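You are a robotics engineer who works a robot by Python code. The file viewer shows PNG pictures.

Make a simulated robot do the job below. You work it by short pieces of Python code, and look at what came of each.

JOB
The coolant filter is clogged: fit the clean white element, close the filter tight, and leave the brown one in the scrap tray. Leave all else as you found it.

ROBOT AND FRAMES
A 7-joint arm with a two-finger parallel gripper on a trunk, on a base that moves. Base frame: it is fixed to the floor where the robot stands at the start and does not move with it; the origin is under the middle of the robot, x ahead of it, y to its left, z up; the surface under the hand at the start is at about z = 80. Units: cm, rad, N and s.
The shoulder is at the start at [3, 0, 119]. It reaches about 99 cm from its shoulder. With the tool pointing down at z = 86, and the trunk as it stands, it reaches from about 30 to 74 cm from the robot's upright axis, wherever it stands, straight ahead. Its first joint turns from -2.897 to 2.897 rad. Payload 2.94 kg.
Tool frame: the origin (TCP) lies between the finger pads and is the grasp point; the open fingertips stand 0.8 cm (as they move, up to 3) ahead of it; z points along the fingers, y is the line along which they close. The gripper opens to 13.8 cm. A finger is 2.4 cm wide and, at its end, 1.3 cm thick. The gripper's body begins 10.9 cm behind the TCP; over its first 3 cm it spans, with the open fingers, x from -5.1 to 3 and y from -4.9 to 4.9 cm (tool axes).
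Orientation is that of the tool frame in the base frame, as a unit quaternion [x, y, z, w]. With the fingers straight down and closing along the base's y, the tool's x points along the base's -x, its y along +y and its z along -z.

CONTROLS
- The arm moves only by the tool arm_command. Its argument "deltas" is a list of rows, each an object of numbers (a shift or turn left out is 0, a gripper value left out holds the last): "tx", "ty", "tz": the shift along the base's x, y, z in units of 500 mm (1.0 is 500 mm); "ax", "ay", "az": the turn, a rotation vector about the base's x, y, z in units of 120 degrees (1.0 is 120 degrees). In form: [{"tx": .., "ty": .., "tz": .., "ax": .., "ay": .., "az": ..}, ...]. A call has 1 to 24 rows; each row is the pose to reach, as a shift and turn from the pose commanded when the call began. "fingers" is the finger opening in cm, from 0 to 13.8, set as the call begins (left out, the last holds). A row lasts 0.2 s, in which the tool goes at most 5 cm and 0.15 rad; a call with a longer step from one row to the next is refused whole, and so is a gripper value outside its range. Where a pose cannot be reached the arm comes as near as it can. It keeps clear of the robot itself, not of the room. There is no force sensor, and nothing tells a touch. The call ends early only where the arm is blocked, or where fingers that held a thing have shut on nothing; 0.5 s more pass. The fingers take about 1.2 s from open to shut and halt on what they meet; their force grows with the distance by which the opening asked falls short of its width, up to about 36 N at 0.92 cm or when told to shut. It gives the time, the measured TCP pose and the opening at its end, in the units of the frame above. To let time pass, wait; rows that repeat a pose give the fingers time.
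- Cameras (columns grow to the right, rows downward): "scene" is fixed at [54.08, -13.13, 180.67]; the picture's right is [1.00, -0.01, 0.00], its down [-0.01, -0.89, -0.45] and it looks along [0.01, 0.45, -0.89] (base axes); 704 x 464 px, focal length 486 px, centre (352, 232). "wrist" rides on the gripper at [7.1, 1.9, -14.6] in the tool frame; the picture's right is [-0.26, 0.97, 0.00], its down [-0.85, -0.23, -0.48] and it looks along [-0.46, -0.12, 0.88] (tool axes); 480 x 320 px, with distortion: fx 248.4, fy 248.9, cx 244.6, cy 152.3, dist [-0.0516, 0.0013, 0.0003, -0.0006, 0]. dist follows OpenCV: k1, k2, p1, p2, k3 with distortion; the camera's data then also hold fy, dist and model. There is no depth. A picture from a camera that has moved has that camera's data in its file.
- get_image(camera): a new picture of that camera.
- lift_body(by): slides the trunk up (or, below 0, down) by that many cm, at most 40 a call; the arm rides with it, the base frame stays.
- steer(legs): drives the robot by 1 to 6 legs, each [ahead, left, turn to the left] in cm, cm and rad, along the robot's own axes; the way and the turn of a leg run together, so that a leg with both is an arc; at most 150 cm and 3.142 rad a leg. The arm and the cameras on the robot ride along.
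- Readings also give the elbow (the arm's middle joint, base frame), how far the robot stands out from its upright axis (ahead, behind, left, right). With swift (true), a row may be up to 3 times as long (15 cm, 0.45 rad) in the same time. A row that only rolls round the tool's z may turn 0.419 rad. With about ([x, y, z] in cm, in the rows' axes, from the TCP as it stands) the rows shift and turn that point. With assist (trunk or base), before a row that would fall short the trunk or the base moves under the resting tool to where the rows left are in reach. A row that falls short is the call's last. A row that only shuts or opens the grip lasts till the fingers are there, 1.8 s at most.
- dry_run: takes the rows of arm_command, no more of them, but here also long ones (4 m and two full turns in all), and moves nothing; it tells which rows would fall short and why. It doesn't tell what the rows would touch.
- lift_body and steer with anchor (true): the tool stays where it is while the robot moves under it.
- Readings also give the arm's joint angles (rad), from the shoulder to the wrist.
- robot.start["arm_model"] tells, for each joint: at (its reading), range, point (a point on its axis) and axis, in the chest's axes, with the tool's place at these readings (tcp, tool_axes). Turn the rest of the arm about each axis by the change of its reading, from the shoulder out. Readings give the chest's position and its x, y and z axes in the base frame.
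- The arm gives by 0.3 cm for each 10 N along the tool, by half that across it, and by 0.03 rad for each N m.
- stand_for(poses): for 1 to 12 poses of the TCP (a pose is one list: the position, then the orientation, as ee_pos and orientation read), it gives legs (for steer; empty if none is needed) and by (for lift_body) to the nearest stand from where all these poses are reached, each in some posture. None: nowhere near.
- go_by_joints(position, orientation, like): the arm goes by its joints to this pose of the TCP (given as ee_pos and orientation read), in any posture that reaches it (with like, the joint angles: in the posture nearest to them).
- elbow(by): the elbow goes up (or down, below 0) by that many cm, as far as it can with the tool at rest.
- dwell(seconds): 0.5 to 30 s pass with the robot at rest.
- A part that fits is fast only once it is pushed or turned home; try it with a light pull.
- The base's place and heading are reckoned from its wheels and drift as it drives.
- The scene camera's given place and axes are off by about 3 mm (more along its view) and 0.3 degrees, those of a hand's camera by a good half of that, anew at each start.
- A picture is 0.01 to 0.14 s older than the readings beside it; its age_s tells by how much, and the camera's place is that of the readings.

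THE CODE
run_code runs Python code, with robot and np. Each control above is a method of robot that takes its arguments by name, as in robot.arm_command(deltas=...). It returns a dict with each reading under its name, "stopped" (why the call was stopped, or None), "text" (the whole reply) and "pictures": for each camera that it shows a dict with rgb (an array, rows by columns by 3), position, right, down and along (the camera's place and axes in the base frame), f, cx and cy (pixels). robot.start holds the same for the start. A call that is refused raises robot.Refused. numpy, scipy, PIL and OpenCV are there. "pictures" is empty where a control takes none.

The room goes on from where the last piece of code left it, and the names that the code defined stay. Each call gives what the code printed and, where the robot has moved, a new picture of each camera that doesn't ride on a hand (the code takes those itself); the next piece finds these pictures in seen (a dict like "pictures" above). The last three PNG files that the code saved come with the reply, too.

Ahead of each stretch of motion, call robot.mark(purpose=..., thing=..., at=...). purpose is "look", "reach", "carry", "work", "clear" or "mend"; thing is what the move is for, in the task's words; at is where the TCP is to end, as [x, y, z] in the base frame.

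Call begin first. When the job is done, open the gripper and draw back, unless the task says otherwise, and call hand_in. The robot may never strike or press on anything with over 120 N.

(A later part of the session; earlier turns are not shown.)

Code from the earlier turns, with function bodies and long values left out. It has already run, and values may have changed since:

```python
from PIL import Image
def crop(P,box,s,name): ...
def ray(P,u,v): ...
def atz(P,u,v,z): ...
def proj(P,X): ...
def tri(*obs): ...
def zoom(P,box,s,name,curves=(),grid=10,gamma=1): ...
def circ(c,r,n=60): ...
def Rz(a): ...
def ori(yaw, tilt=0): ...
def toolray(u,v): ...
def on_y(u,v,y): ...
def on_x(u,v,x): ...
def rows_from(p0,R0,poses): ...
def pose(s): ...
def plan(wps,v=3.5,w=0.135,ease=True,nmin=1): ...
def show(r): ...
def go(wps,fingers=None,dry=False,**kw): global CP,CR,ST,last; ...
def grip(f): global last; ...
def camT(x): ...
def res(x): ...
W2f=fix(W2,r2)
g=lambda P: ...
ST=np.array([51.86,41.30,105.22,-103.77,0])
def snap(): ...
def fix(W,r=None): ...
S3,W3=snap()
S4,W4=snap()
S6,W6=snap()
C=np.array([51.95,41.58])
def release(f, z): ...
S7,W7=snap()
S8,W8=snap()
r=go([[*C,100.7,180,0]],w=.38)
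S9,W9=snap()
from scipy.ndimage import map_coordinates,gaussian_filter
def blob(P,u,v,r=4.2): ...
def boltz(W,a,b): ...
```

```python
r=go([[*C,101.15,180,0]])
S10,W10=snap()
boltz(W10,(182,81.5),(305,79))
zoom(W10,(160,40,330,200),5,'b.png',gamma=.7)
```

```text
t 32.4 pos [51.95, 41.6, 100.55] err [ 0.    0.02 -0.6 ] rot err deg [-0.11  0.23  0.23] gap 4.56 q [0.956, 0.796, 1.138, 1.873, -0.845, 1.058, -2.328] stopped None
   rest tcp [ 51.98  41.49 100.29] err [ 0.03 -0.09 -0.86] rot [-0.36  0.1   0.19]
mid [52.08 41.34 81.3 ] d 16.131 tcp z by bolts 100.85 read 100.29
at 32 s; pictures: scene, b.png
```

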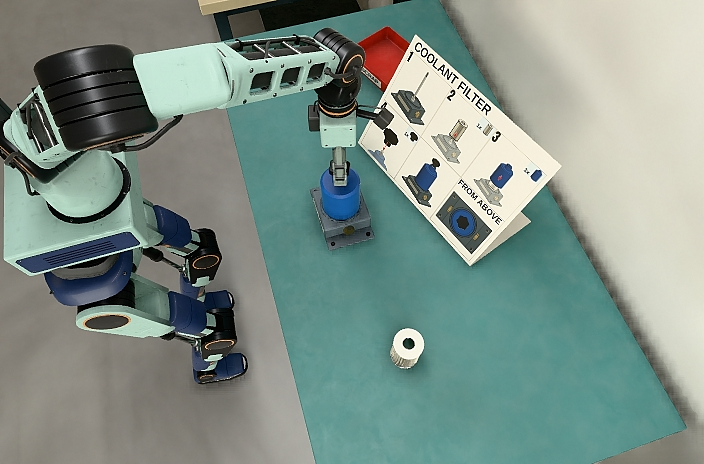

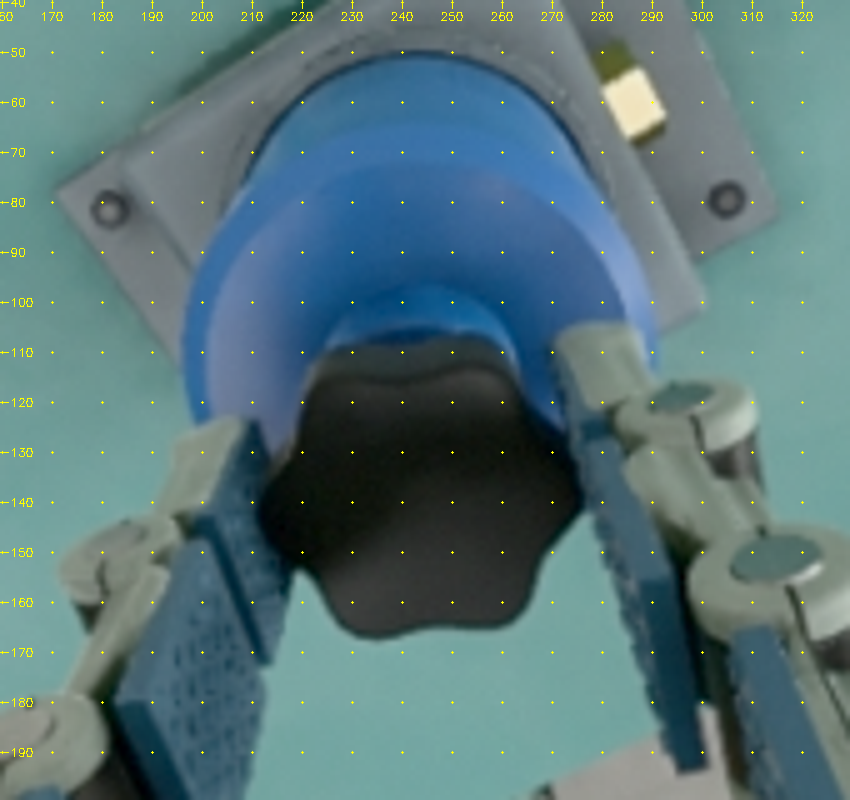

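```python
def unscrew(z0):
    global S7,W7,S8,W8,S9,W9
    release(6.3,z0)
    go([[*C,z0,-140,0]],w=.40)
    S7,W7=snap()
    grip(0)
    S8,W8=snap()
    r=go([[*C,z0+.3,100,0],[*C,z0+.8,180,0]],w=.38)
    S9,W9=snap()
    boltz(W8,(188,102.5),(303.5,58));boltz(W9,(182,81),(304.5,79))
    zoom(W8,(160,40,330,200),4,'a.png',gamma=.7)
    zoom(W9,(160,40,330,200),4,'b.png',gamma=.7)
    zoom(S9,(300,130,385,230),7,'c.png',gamma=.7)
unscrew(100.25)
```

```text
t 33.2 pos [51.91, 41.67, 100.51] err [-0.04  0.09  0.26] rot err deg [-0.11  0.    0.11] gap 6.32 q [0.955, 0.799, 1.136, 1.871, -0.848, 1.054, -2.325] stopped None
t 36.8 pos [51.87, 41.74, 100.35] err [-0.08  0.16  0.1 ] rot err deg [-0.18 -0.19 -0.01] gap 6.32 q [0.026, 0.471, -0.126, 1.873, 0.075, 0.801, 2.532] stopped None
   rest tcp [ 52.03  41.63 100.38] err [0.08 0.05 0.13] rot [-0.21 -0.15 -0.08]
t 37.9 pos [51.88, 41.71, 100.34] err [-0.07  0.13  0.09] rot err deg [-0.32 -0.12 -0.01] gap 4.58 q [0.026, 0.471, -0.127, 1.874, 0.073, 0.799, 2.534] stopped None
   rest tcp [ 51.98  41.54 100.22] err [ 0.03 -0.04 -0.03] rot [-0.31 -0.21 -0.05]
t 41.7 pos [52.07, 41.58, 100.36] err [ 0.12  0.   -0.69] rot err deg [-0.23  0.11  0.23] gap 4.58 q [0.955, 0.792, 1.134, 1.873, -0.841, 1.056, -2.328] stopped None
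   rest tcp [ 52.04  41.64 100.4 ] err [ 0.09  0.06 -0.65] rot [-0.3   0.11  0.17]
mid [52.07 41.56 81.3 ] d 16.259 tcp z by bolts 100.51 read 100.22
mid [52.1  41.52 81.3 ] d 16.194 tcp z by bolts 100.83 read 100.40
at 42 s; pictures: scene, a.png, b.png, c.png
```

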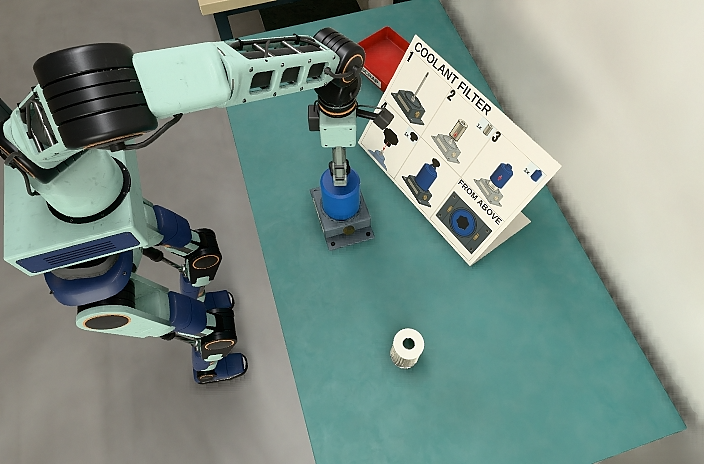

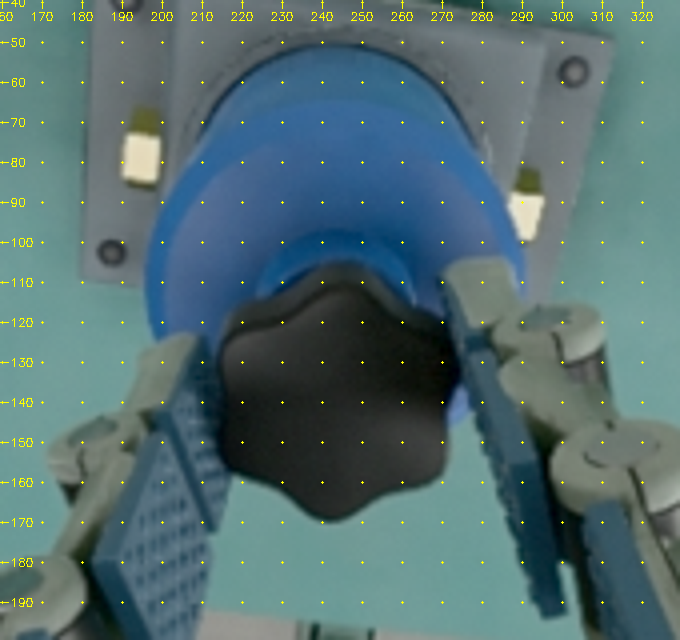

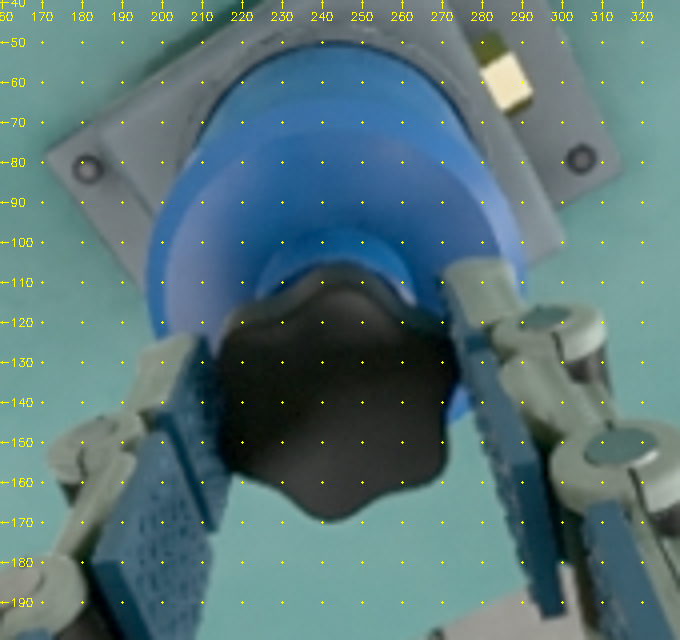

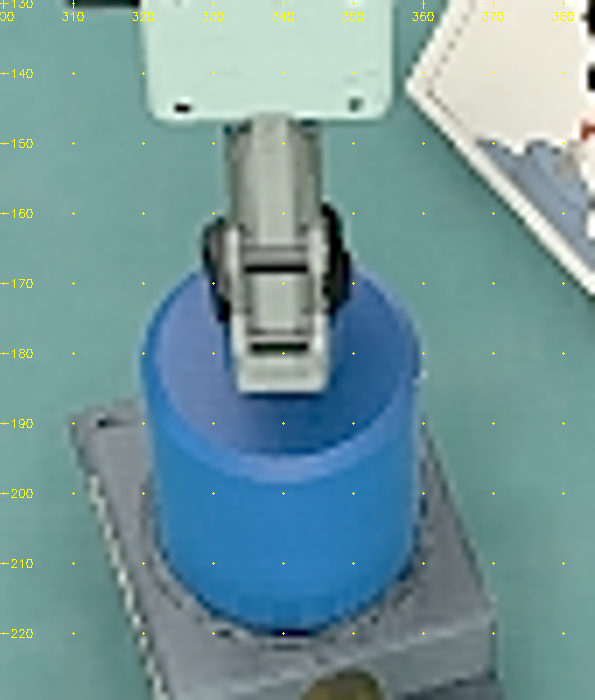

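```python
def side(Ps,box,s,name,gamma=.6,**kw):
    ims=[]
    for P in Ps: zoom(P,box,s,'/tmp/t.png',gamma=gamma,**kw);ims.append(np.array(Image.open('/tmp/t.png')))
    Image.fromarray(np.hstack(ims)).save(name)
side([S3,S7],(318,148,362,195),14,'a.png')
side([W3,W7],(200,90,290,180),7,'b.png')
```

```text
at 42 s; pictures: a.png, t.png, b.png
```

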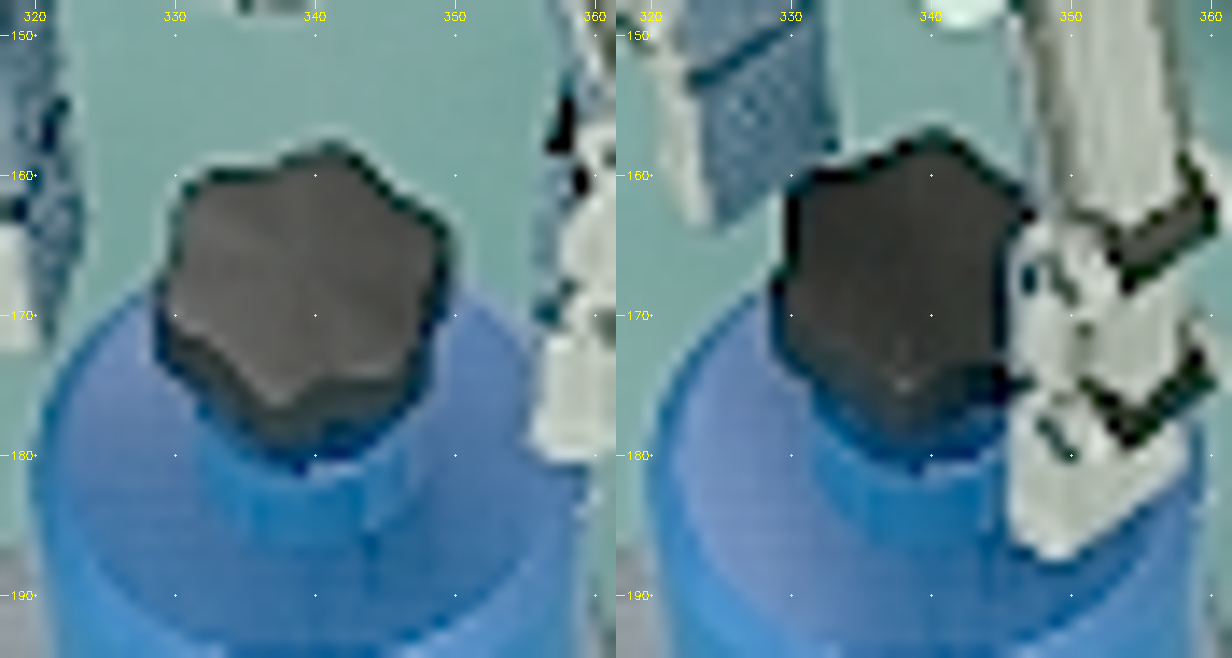

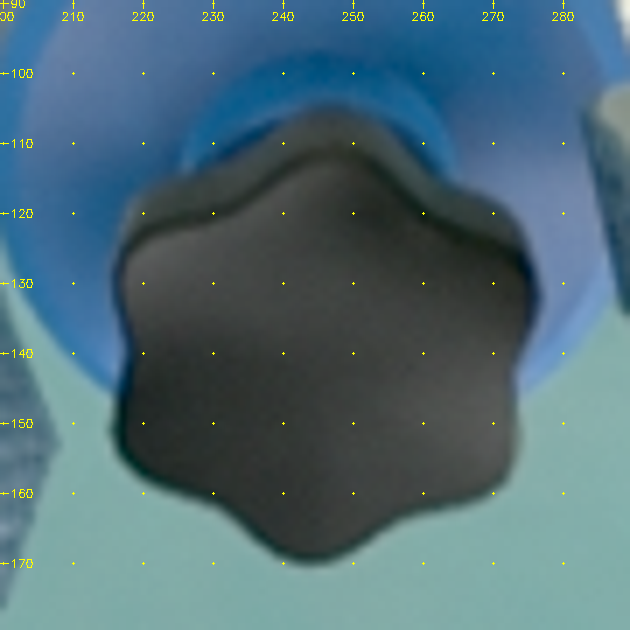

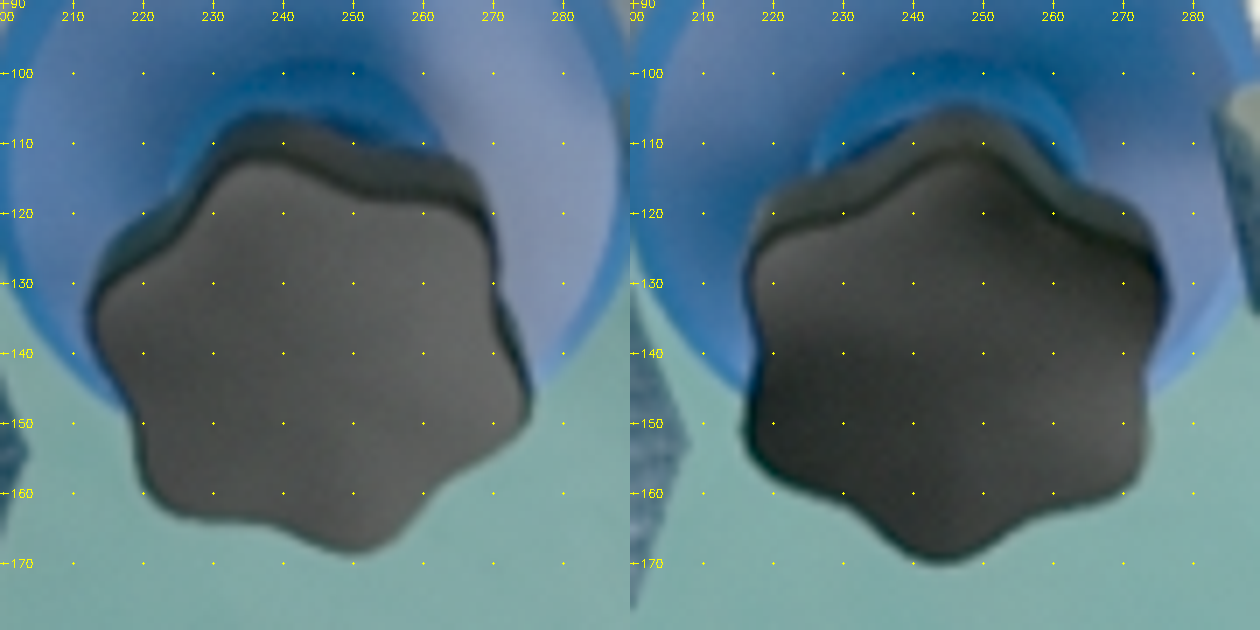

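```python
def side(Ps,box,s,name,gamma=.6,**kw):
    ims=[]
    for P in Ps: zoom(P,box,s,name,gamma=gamma,**kw);ims.append(np.array(Image.open(name)))
    Image.fromarray(np.hstack(ims)).save(name)
TOT=1224
def unscrew(z0):
    global S7,W7,S8,W8,S9,W9,TOT
    release(6.3,z0)
    go([[*C,z0,-155,0]],w=.40)
    S7,W7=snap()
    grip(0)
    S8,W8=snap()
    r=go([[*C,z0+.3,120,0],[*C,z0+.75,205,0]],w=.39);TOT+=360
    S9,W9=snap()
    side([W8,W9],(160,40,330,200),4,'a.png')
    side([S7,S9],(300,130,385,230),7,'c.png')
    return (r['ee_pos'][2]+W9['tcp'][2])/2-ST[2]
print(unscrew(100.35),TOT)
```

```text
t 42.4 pos [51.85, 41.9, 100.43] err [-0.1   0.32  0.08] rot err deg [-0.34  0.11  0.34] gap 6.32 q [0.949, 0.794, 1.133, 1.871, -0.841, 1.056, -2.327] stopped None
t 46.0 pos [51.93, 41.73, 100.41] err [-0.02  0.15  0.06] rot err deg [ 0.14 -0.09  0.07] gap 6.32 q [-0.017, 0.471, -0.188, 1.876, 0.122, 0.801, 2.751] stopped None
   rest tcp [ 51.91  41.66 100.46] err [-0.04  0.08  0.11] rot [ 0.2  -0.14 -0.09]
t 47.0 pos [51.97, 41.7, 100.4] err [0.02 0.12 0.05] rot err deg [ 0.14 -0.09  0.07] gap 4.52 q [-0.019, 0.473, -0.188, 1.874, 0.12, 0.801, 2.752] stopped None
   rest tcp [ 52.05  41.51 100.36] err [ 0.1  -0.07  0.01] rot [ 0.02 -0.22  0.01]
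t 51.1 pos [52.0, 41.72, 101.15] err [0.05 0.14 0.05] rot err deg [-0.22 -0.05  0.54] gap 4.52 q [0.993, 0.855, 1.225, 1.864, -0.911, 1.122, -2.719] stopped None
   rest tcp [ 52.06  41.69 101.27] err [0.11 0.11 0.17] rot [-0.26 -0.15  0.48]
0.10886412830257086 1584
at 51 s; pictures: scene, a.png, c.png
```

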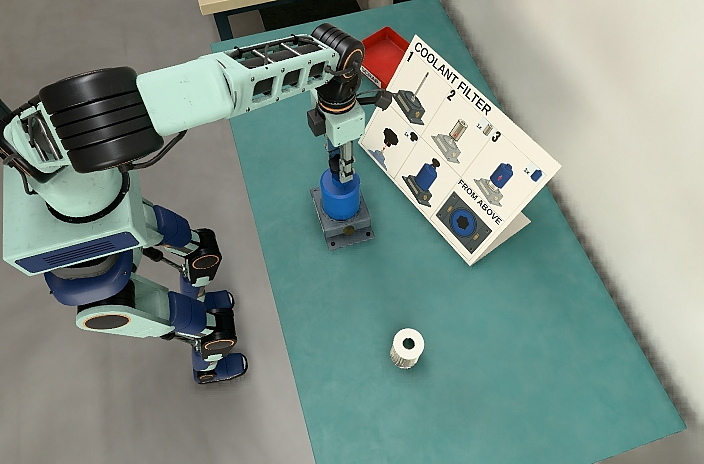

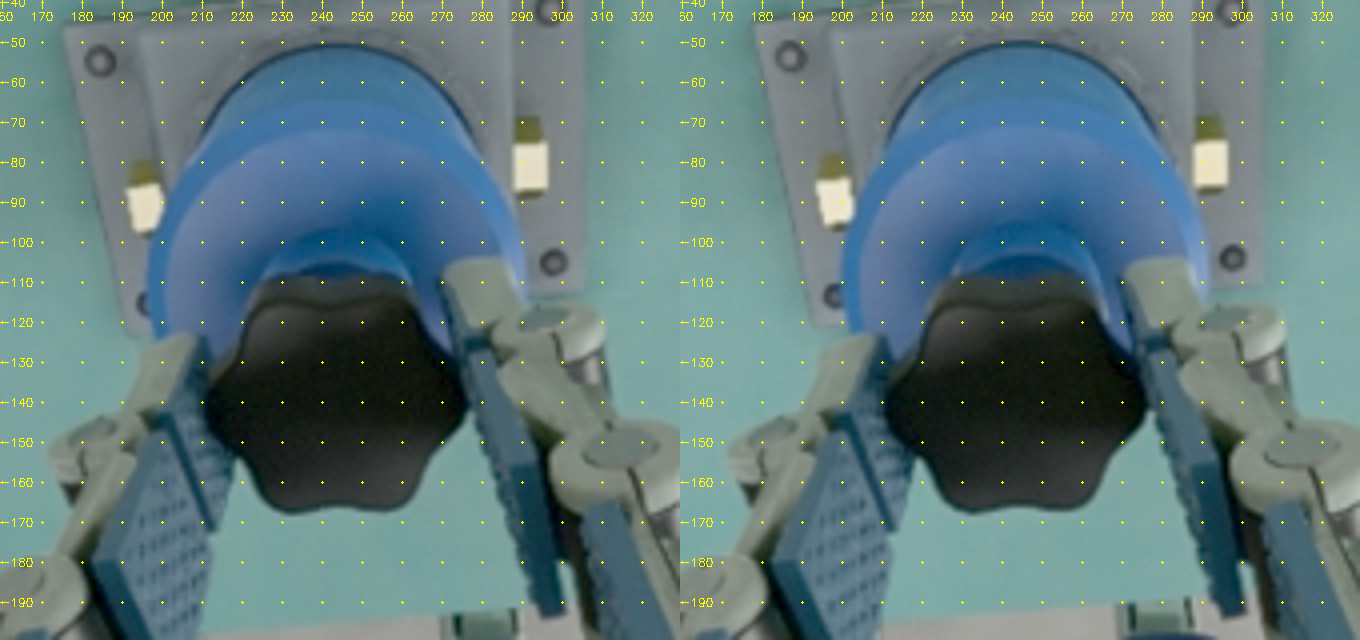

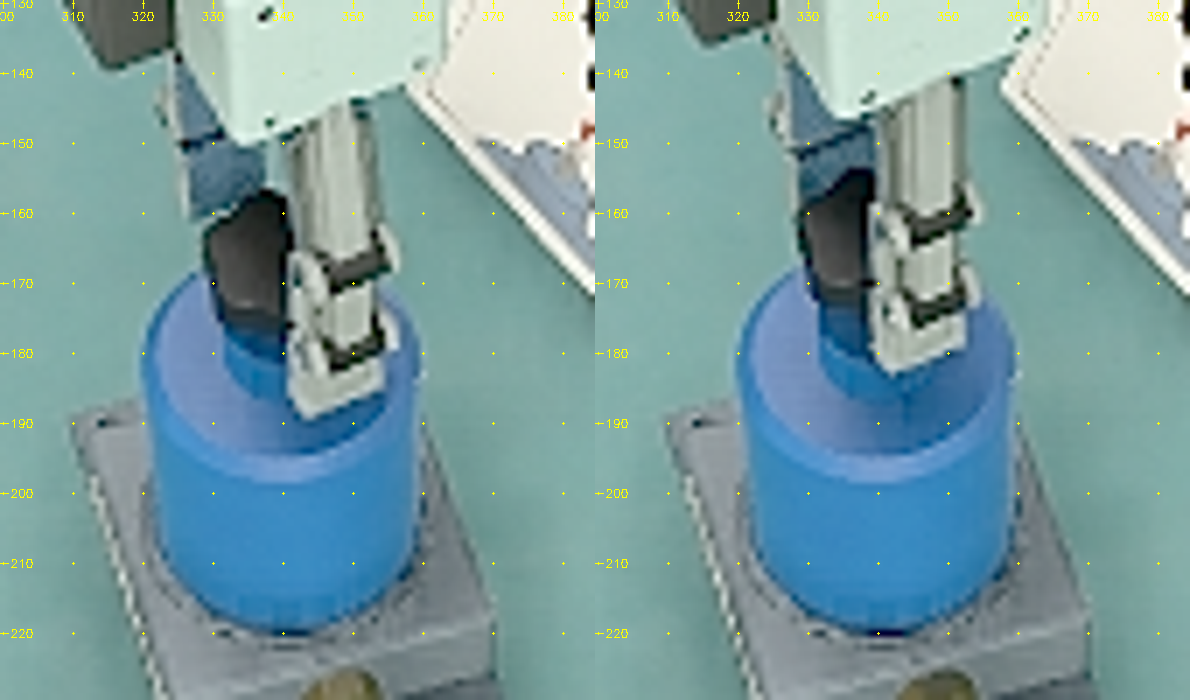

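```python
WK0=W9
KP=[61,24]
robot.mark(purpose='carry',thing='filter knob',at=[61,24,83.0])
r=go([[*C,104,200,0],[54.5,36.5,104.5,170,0],[60.3,25.5,95,115,0],[*KP,87,100,0],[*KP,82.9,100,0]])
S11,W11=snap()
zoom(W11,(0,0,480,320),2.4,'a.png',grid=40)
zoom(S11,(300,140,430,320),6,'b.png',gamma=.7)
```

```text
t 54.7 pos [61.11, 23.99, 83.46] err [ 0.11 -0.01  0.56] rot err deg [0.16 0.01 0.14] gap 4.52 q [0.881, 1.112, 0.632, 1.47, -0.798, 0.829, -1.429] stopped None
   rest tcp [61.01 23.96 83.45] err [ 0.01 -0.04  0.55] rot [ 0.06 -0.04  0.17]
at 55 s; pictures: scene, a.png, b.png
```

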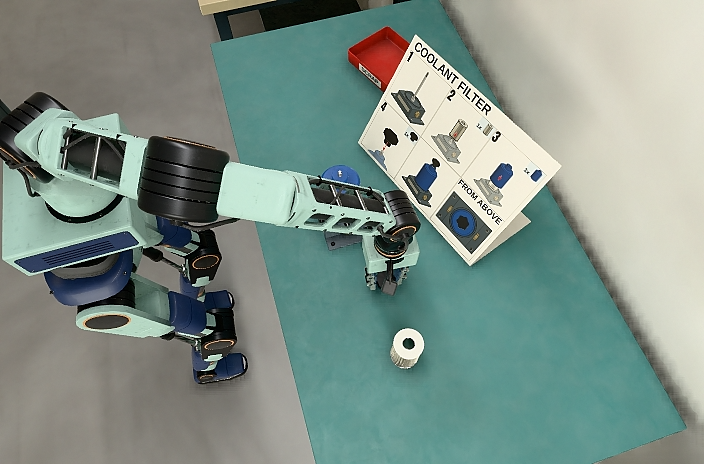

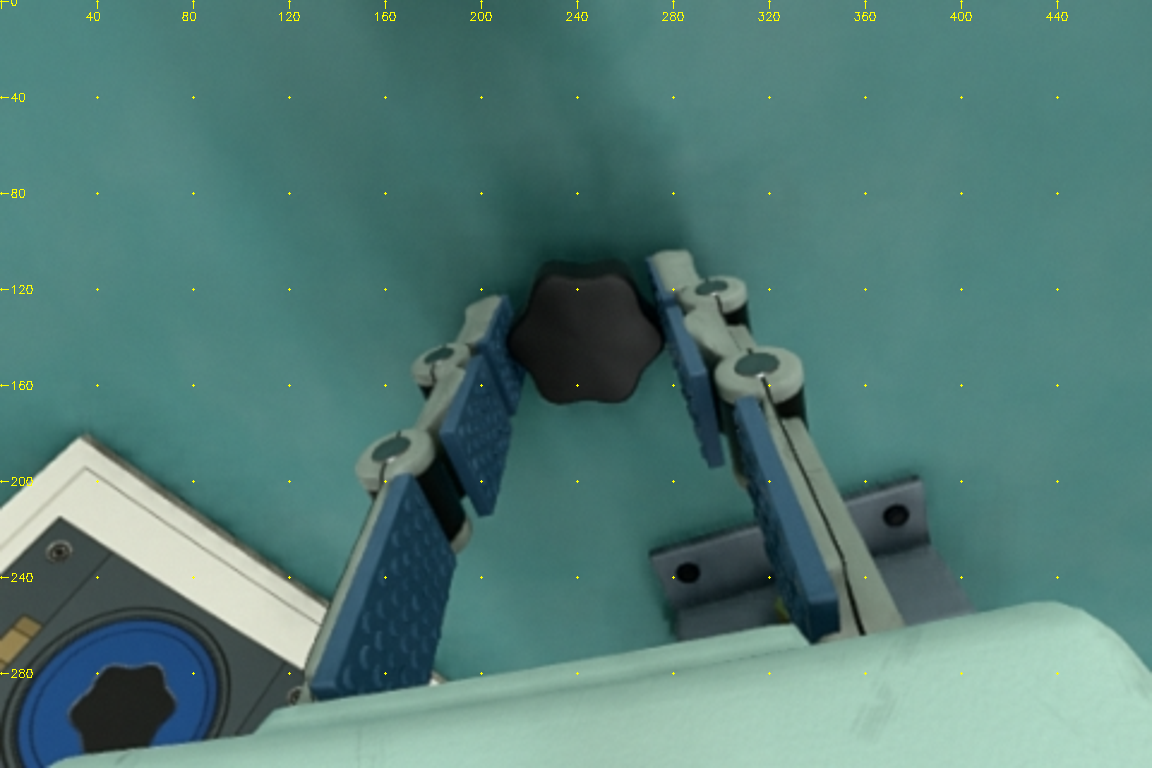

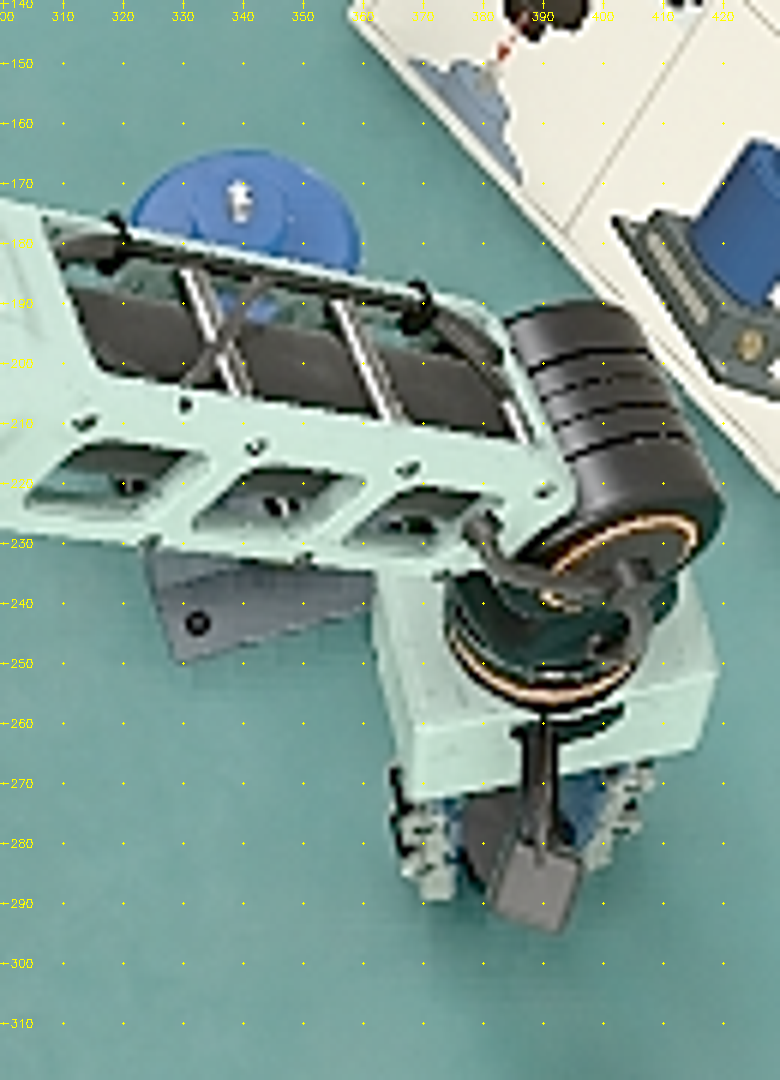

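```python
robot.mark(purpose='clear',thing='filter knob',at=[61,24,83.4])
go([[*KP,83.35,100,0]],fingers=7,nmin=2)
S12,W12=snap()
robot.mark(purpose='reach',thing='filter bowl',at=[*C,92])
go([[*KP,89,100,0],[59.5,26.5,99.5,72,0],[53,39,103.5,22,0],[*C,99.5,10,0]],fingers=11)
S13,W13=snap()
side([W11,W12],(160,80,330,200),4,'a.png')
zoom(W13,(0,0,480,320),2.4,'b.png',grid=40,curves=[circ([*C,94.3],4.1),circ([*C,96.5],1.6)])
zoom(S13,(300,130,430,320),6,'c.png',gamma=.7)
```

```text
t 55.4 pos [61.12, 24.17, 83.43] err [0.12 0.17 0.08] rot err deg [0.16 0.01 0.14] gap 7.04 q [0.88, 1.105, 0.632, 1.482, -0.796, 0.824, -1.424] stopped None
   rest tcp [60.97 24.1  83.45] err [-0.03  0.1   0.1 ] rot [ 0.09 -0.09 -0.  ]
t 59.0 pos [51.96, 41.52, 99.55] err [ 0.01 -0.06  0.05] rot err deg [0.   0.   0.21] gap 11.03 q [0.534, 0.538, 0.503, 1.876, -0.344, 0.815, 0.251] stopped None
   rest tcp [52.06 41.75 99.39] err [ 0.11  0.17 -0.11] rot [0.02 0.04 0.26]
at 59 s; pictures: scene, a.png, b.png, c.png
```

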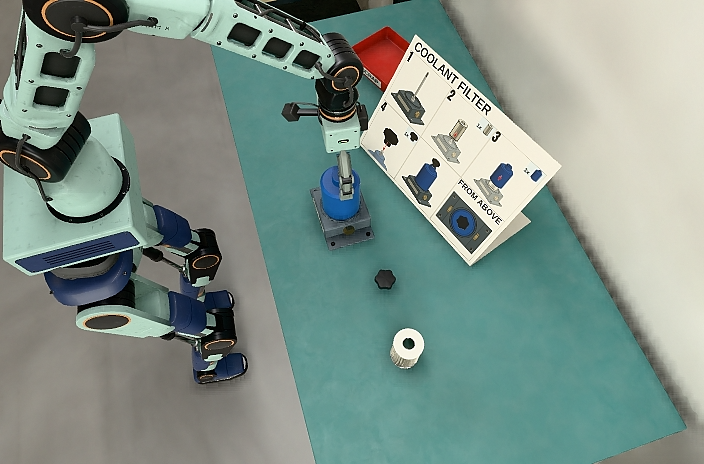

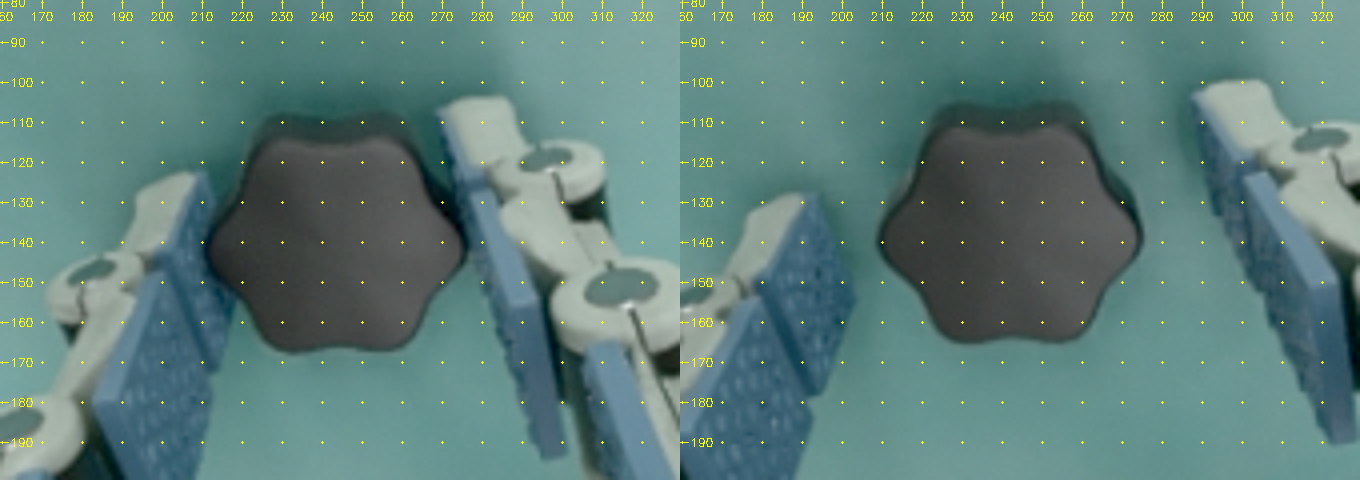

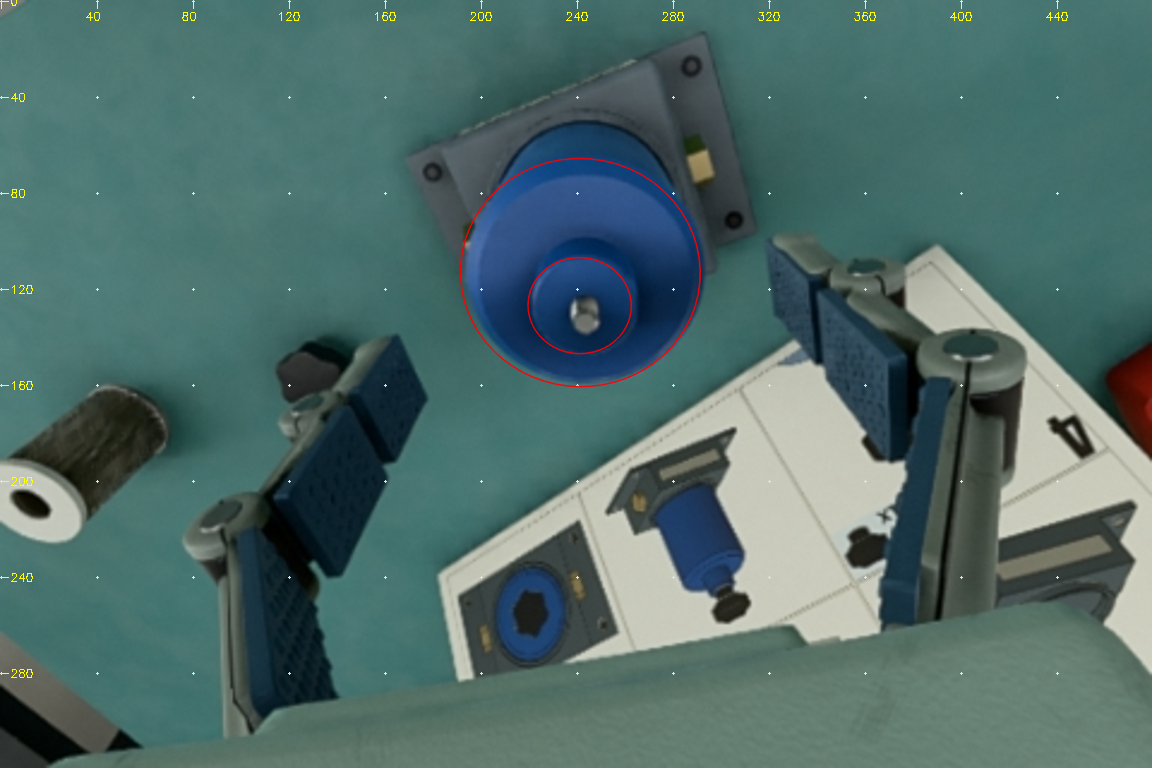

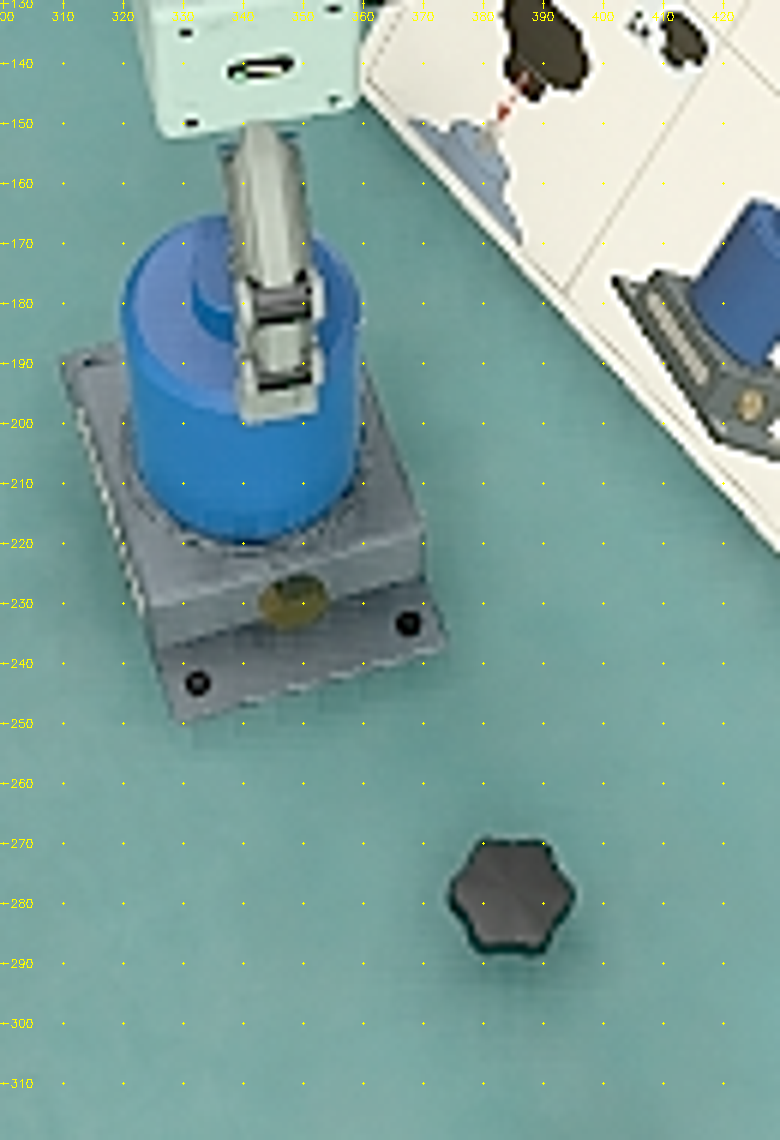

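```python
print(atz(W13,243.5,133,97.4),atz(S11,339.4,171,97.4))
go([[*C,92,10,0]])
S14,W14=snap()
grip(0)
S15,W15=snap()
robot.mark(purpose='carry',thing='filter bowl',at=[48,19,88.3])
go([[*C,95,10,0]],v=1.8)
S16,W16=snap()
side([W14,W15,W16],(130,30,360,290),2.2,'a.png',grid=20)
side([S14,S15,S16],(300,130,385,255),5.5,'c.png',gamma=.7)
```

```text
[52.02 41.78 97.4 ] [52.23 42.93 97.4 ]
t 60.2 pos [51.87, 41.78, 91.84] err [-0.08  0.2  -0.16] rot err deg [0.   0.   0.21] gap 11.03 q [0.461, 0.675, 0.414, 1.902, -0.424, 0.651, 0.316] stopped None
   rest tcp [51.9  42.05 91.79] err [-0.05  0.47 -0.21] rot [0.23 0.04 0.22]
t 61.3 pos [51.93, 41.56, 91.83] err [-0.02 -0.02 -0.17] rot err deg [0.11 0.01 0.21] gap 8.35 q [0.459, 0.675, 0.412, 1.901, -0.426, 0.651, 0.318] stopped None
   rest tcp [52.04 41.85 91.92] err [ 0.09  0.27 -0.08] rot [0.03 0.13 0.15]
t 62.2 pos [51.93, 41.78, 94.92] err [-0.02  0.2  -0.08] rot err deg [0.11 0.01 0.33] gap 8.35 q [0.503, 0.62, 0.466, 1.899, -0.408, 0.717, 0.302] stopped None
   rest tcp [52.   41.8  94.91] err [ 0.05  0.22 -0.09] rot [0.14 0.03 0.25]
at 62 s; pictures: scene, a.png, c.png
```

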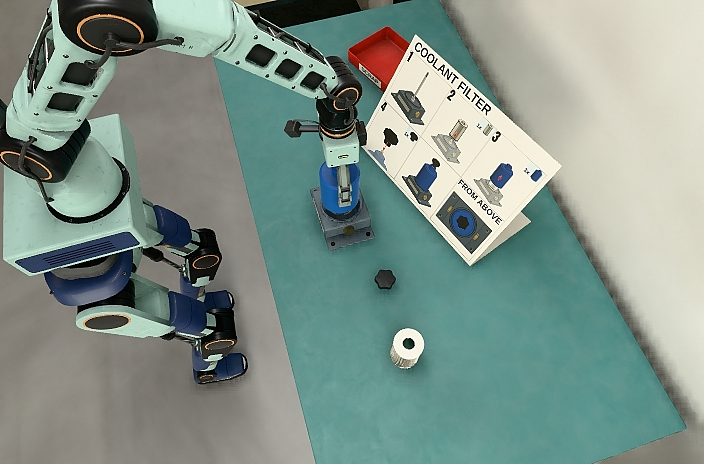

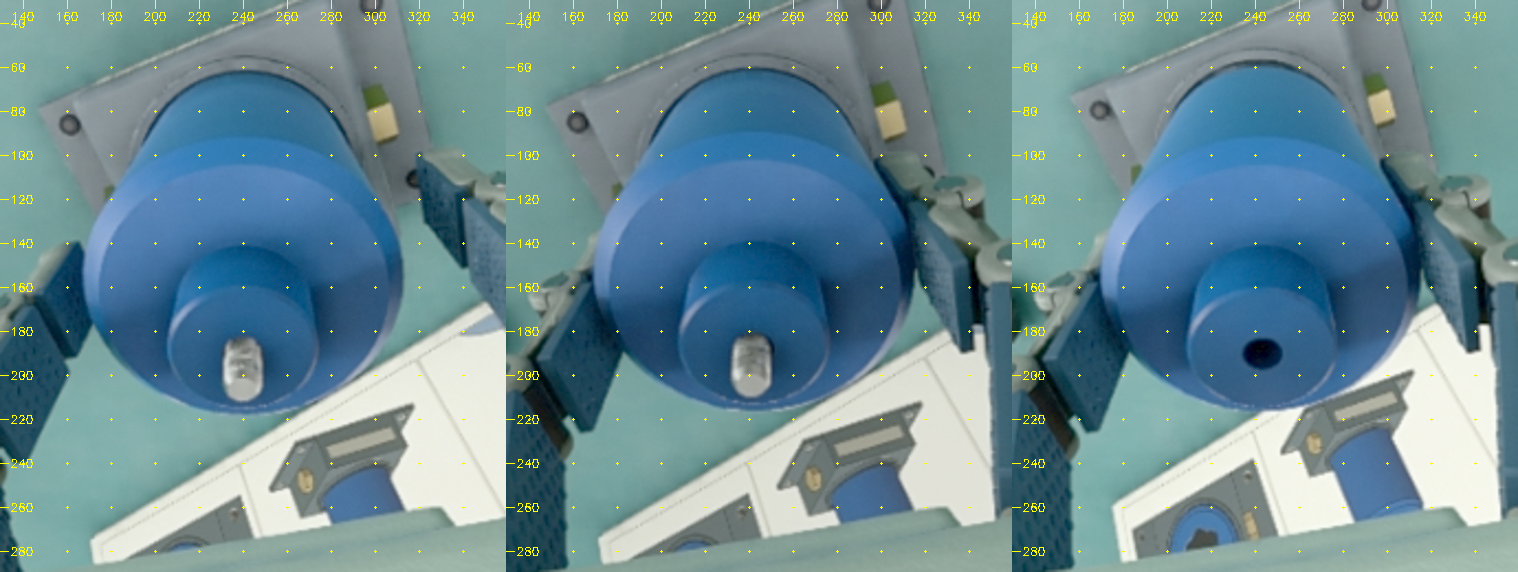

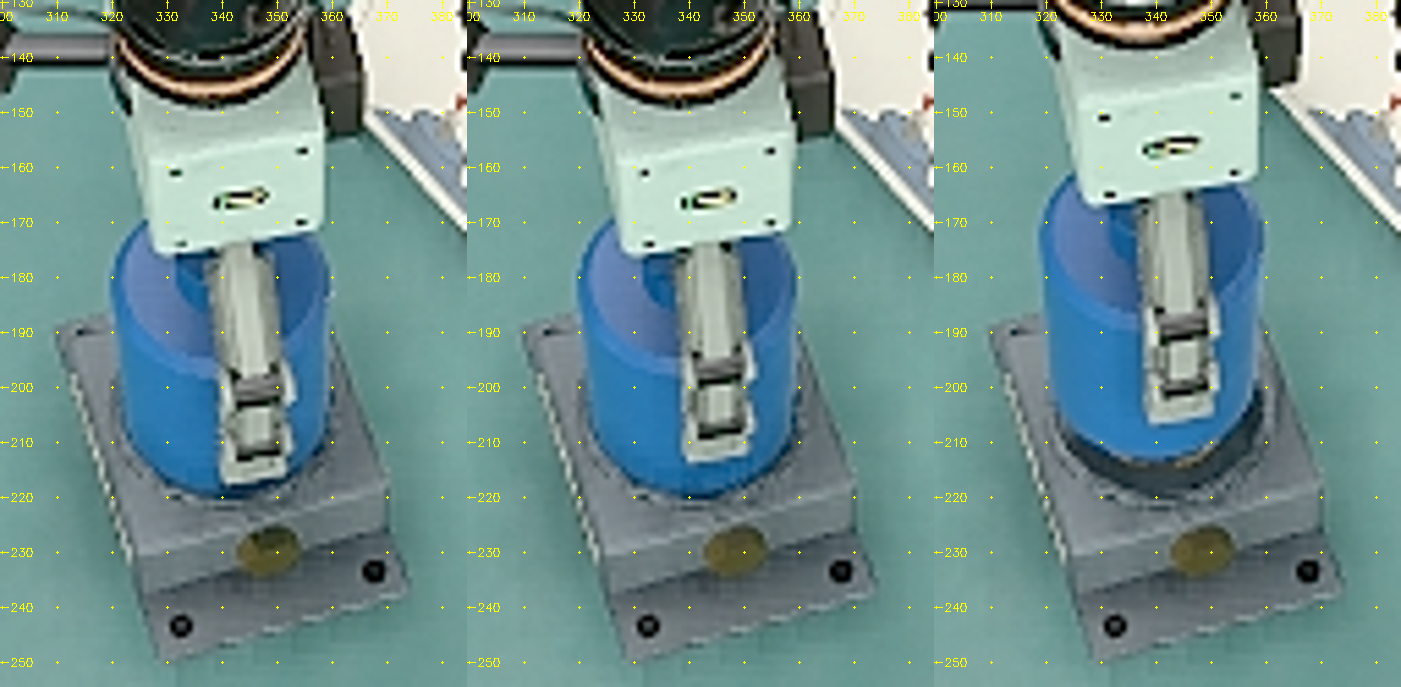

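```python
BP=[48,19]
go([[*C,104,10,0],[*C,108.3,10,0],[50.8,35,109,10,0],[48.3,21.5,103,10,0],[*BP,93,10,0],[*BP,87.7,10,0]])
S17,W17=snap()
side([W16,W17],(130,30,360,290),2.5,'a.png',grid=20)
side([S17],(300,150,385,255),9,'c.png',gamma=.7)
```

```text
t 65.9 pos [47.92, 19.23, 87.7] err [-0.08  0.23  0.  ] rot err deg [0.11 0.01 0.33] gap 8.35 q [0.887, 0.726, 0.309, 1.958, -0.419, 0.518, -0.182] stopped None
   rest tcp [48.05 19.28 87.65] err [ 0.05  0.28 -0.05] rot [ 0.12 -0.04  0.28]
at 66 s; pictures: scene, a.png, c.png
```

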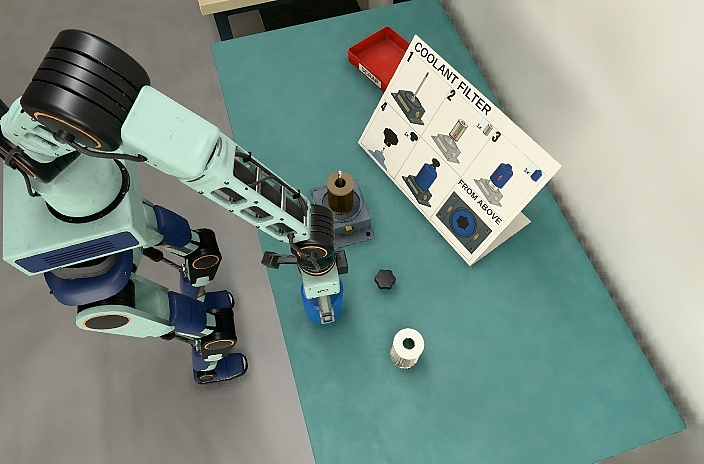

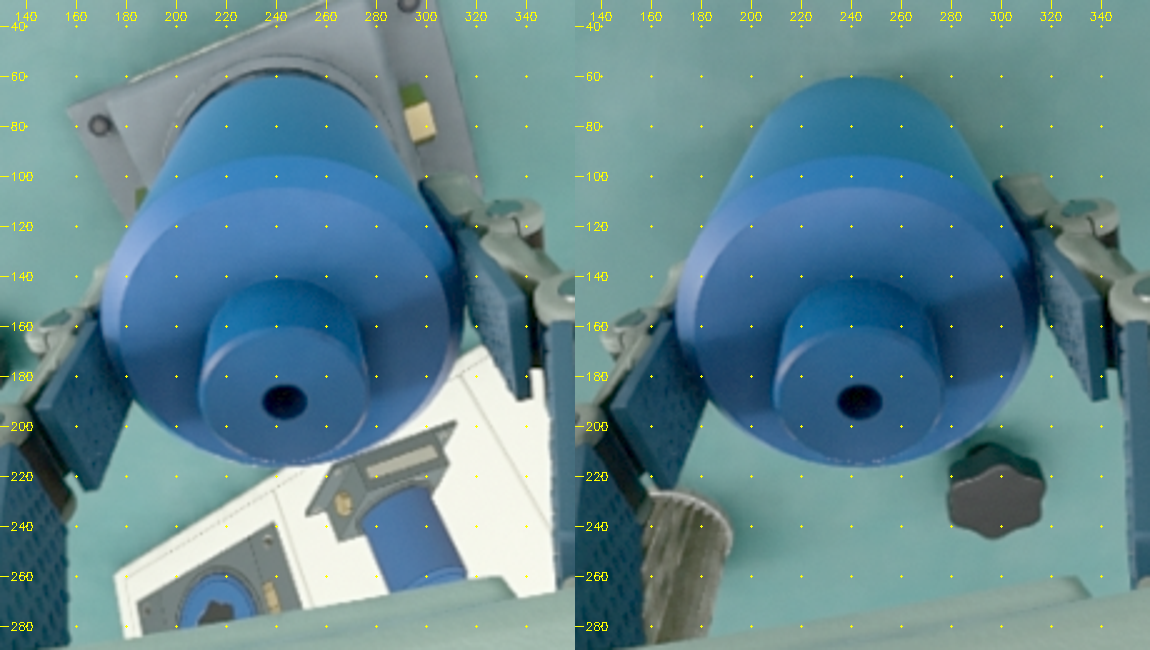

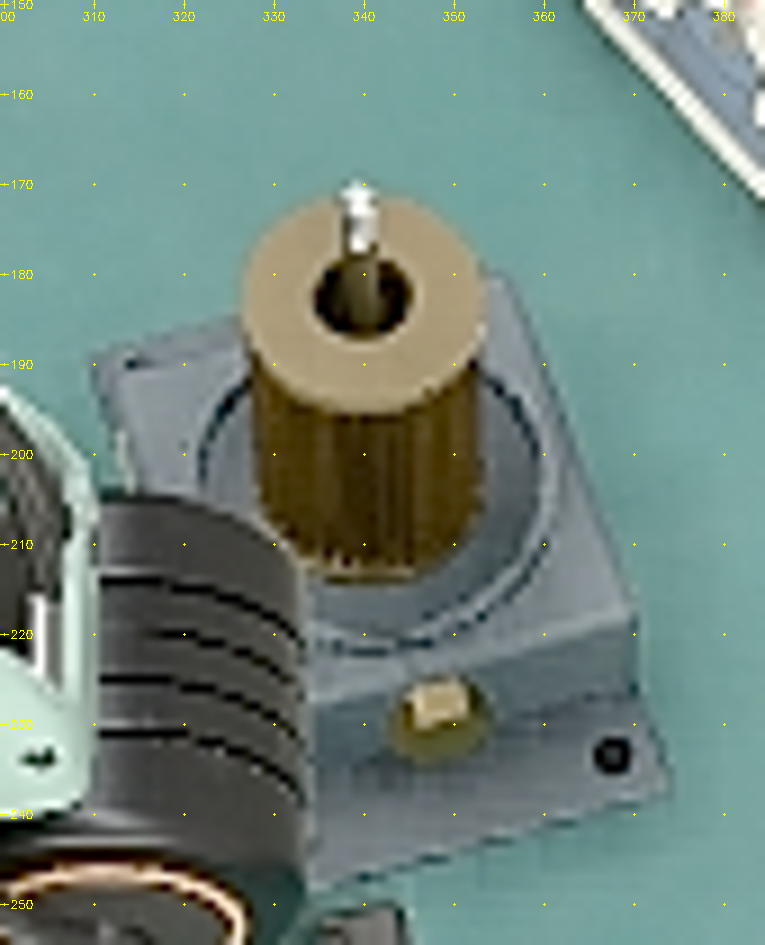

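```python
go([[*BP,87.35,10,0]])
S18,W18=snap()
def pad(x,y,z,yaw,tilt,d=1.0):
    p=np.array([x,y,z])-d*ori(np.radians(yaw),np.radians(tilt)).apply([0,0,1]);return [*p,yaw,tilt]
S=go([[*BP,100,10,0],[47.5,29,102.5,10,15],pad(*C,90.5,10,30,10),pad(*C,90.5,10,30),pad(*C,105.5,10,30),pad(49,66,105.5,32,30),pad(65.2,87.2,94,40,30),pad(65.2,87.2,86.5,40,30)],dry=True)
```

```text
t 66.4 pos [47.98, 19.11, 87.54] err [-0.02  0.11  0.19] rot err deg [0.11 0.01 0.33] gap 8.35 q [0.885, 0.731, 0.307, 1.958, -0.421, 0.515, -0.182] stopped None
   rest tcp [48.   19.22 87.47] err [0.   0.22 0.12] rot [ 0.09 -0.02  0.19]
37 rows; every row is in reach
at 66 s; pictures: scene
```

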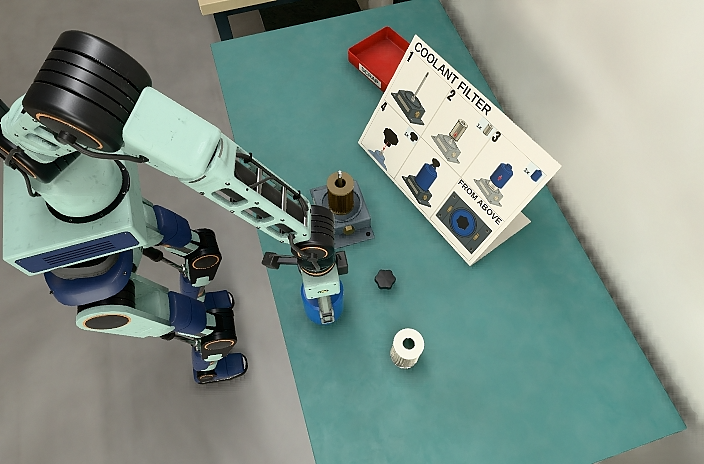

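```python
robot.mark(purpose='clear',thing='filter bowl',at=[48,19,87.5])
go([[*BP,87.55,10,0]],fingers=10.5,nmin=2)
S19,W19=snap()
robot.mark(purpose='reach',thing='brown element',at=[float(x) for x in pad(*C,90.7,10,30)[:3]])
go([[*BP,95.5,10,0],[47,28,99.5,10,14],pad(*C,90.7,10,30,9),pad(*C,90.7,10,30)])
S20,W20=snap()
zoom(W20,(0,0,480,320),2.4,'b.png',grid=40,curves=[circ([*C,93.4],2.8),circ([*C,84.4],2.8)])
side([S20],(290,130,410,340),5.5,'c.png',gamma=.7)
```

```text
t 67.1 pos [48.06, 19.14, 87.6] err [0.06 0.14 0.05] rot err deg [ 0.12 -0.1   0.33] gap 10.49 q [0.887, 0.726, 0.309, 1.958, -0.419, 0.517, -0.183] stopped None
   rest tcp [48.07 19.25 87.73] err [0.07 0.25 0.18] rot [ 0.09 -0.15  0.27]
t 70.4 pos [51.19, 41.62, 91.53] err [-0.27  0.13 -0.04] rot err deg [-0.25 -0.05  0.27] gap 10.49 q [0.145, 0.525, 0.005, 2.381, -0.047, -0.288, 0.01] stopped None
   rest tcp [51.36 41.72 91.55] err [-0.1   0.23 -0.01] rot [-0.13  0.07  0.03]
at 70 s; pictures: scene, b.png, c.png
```

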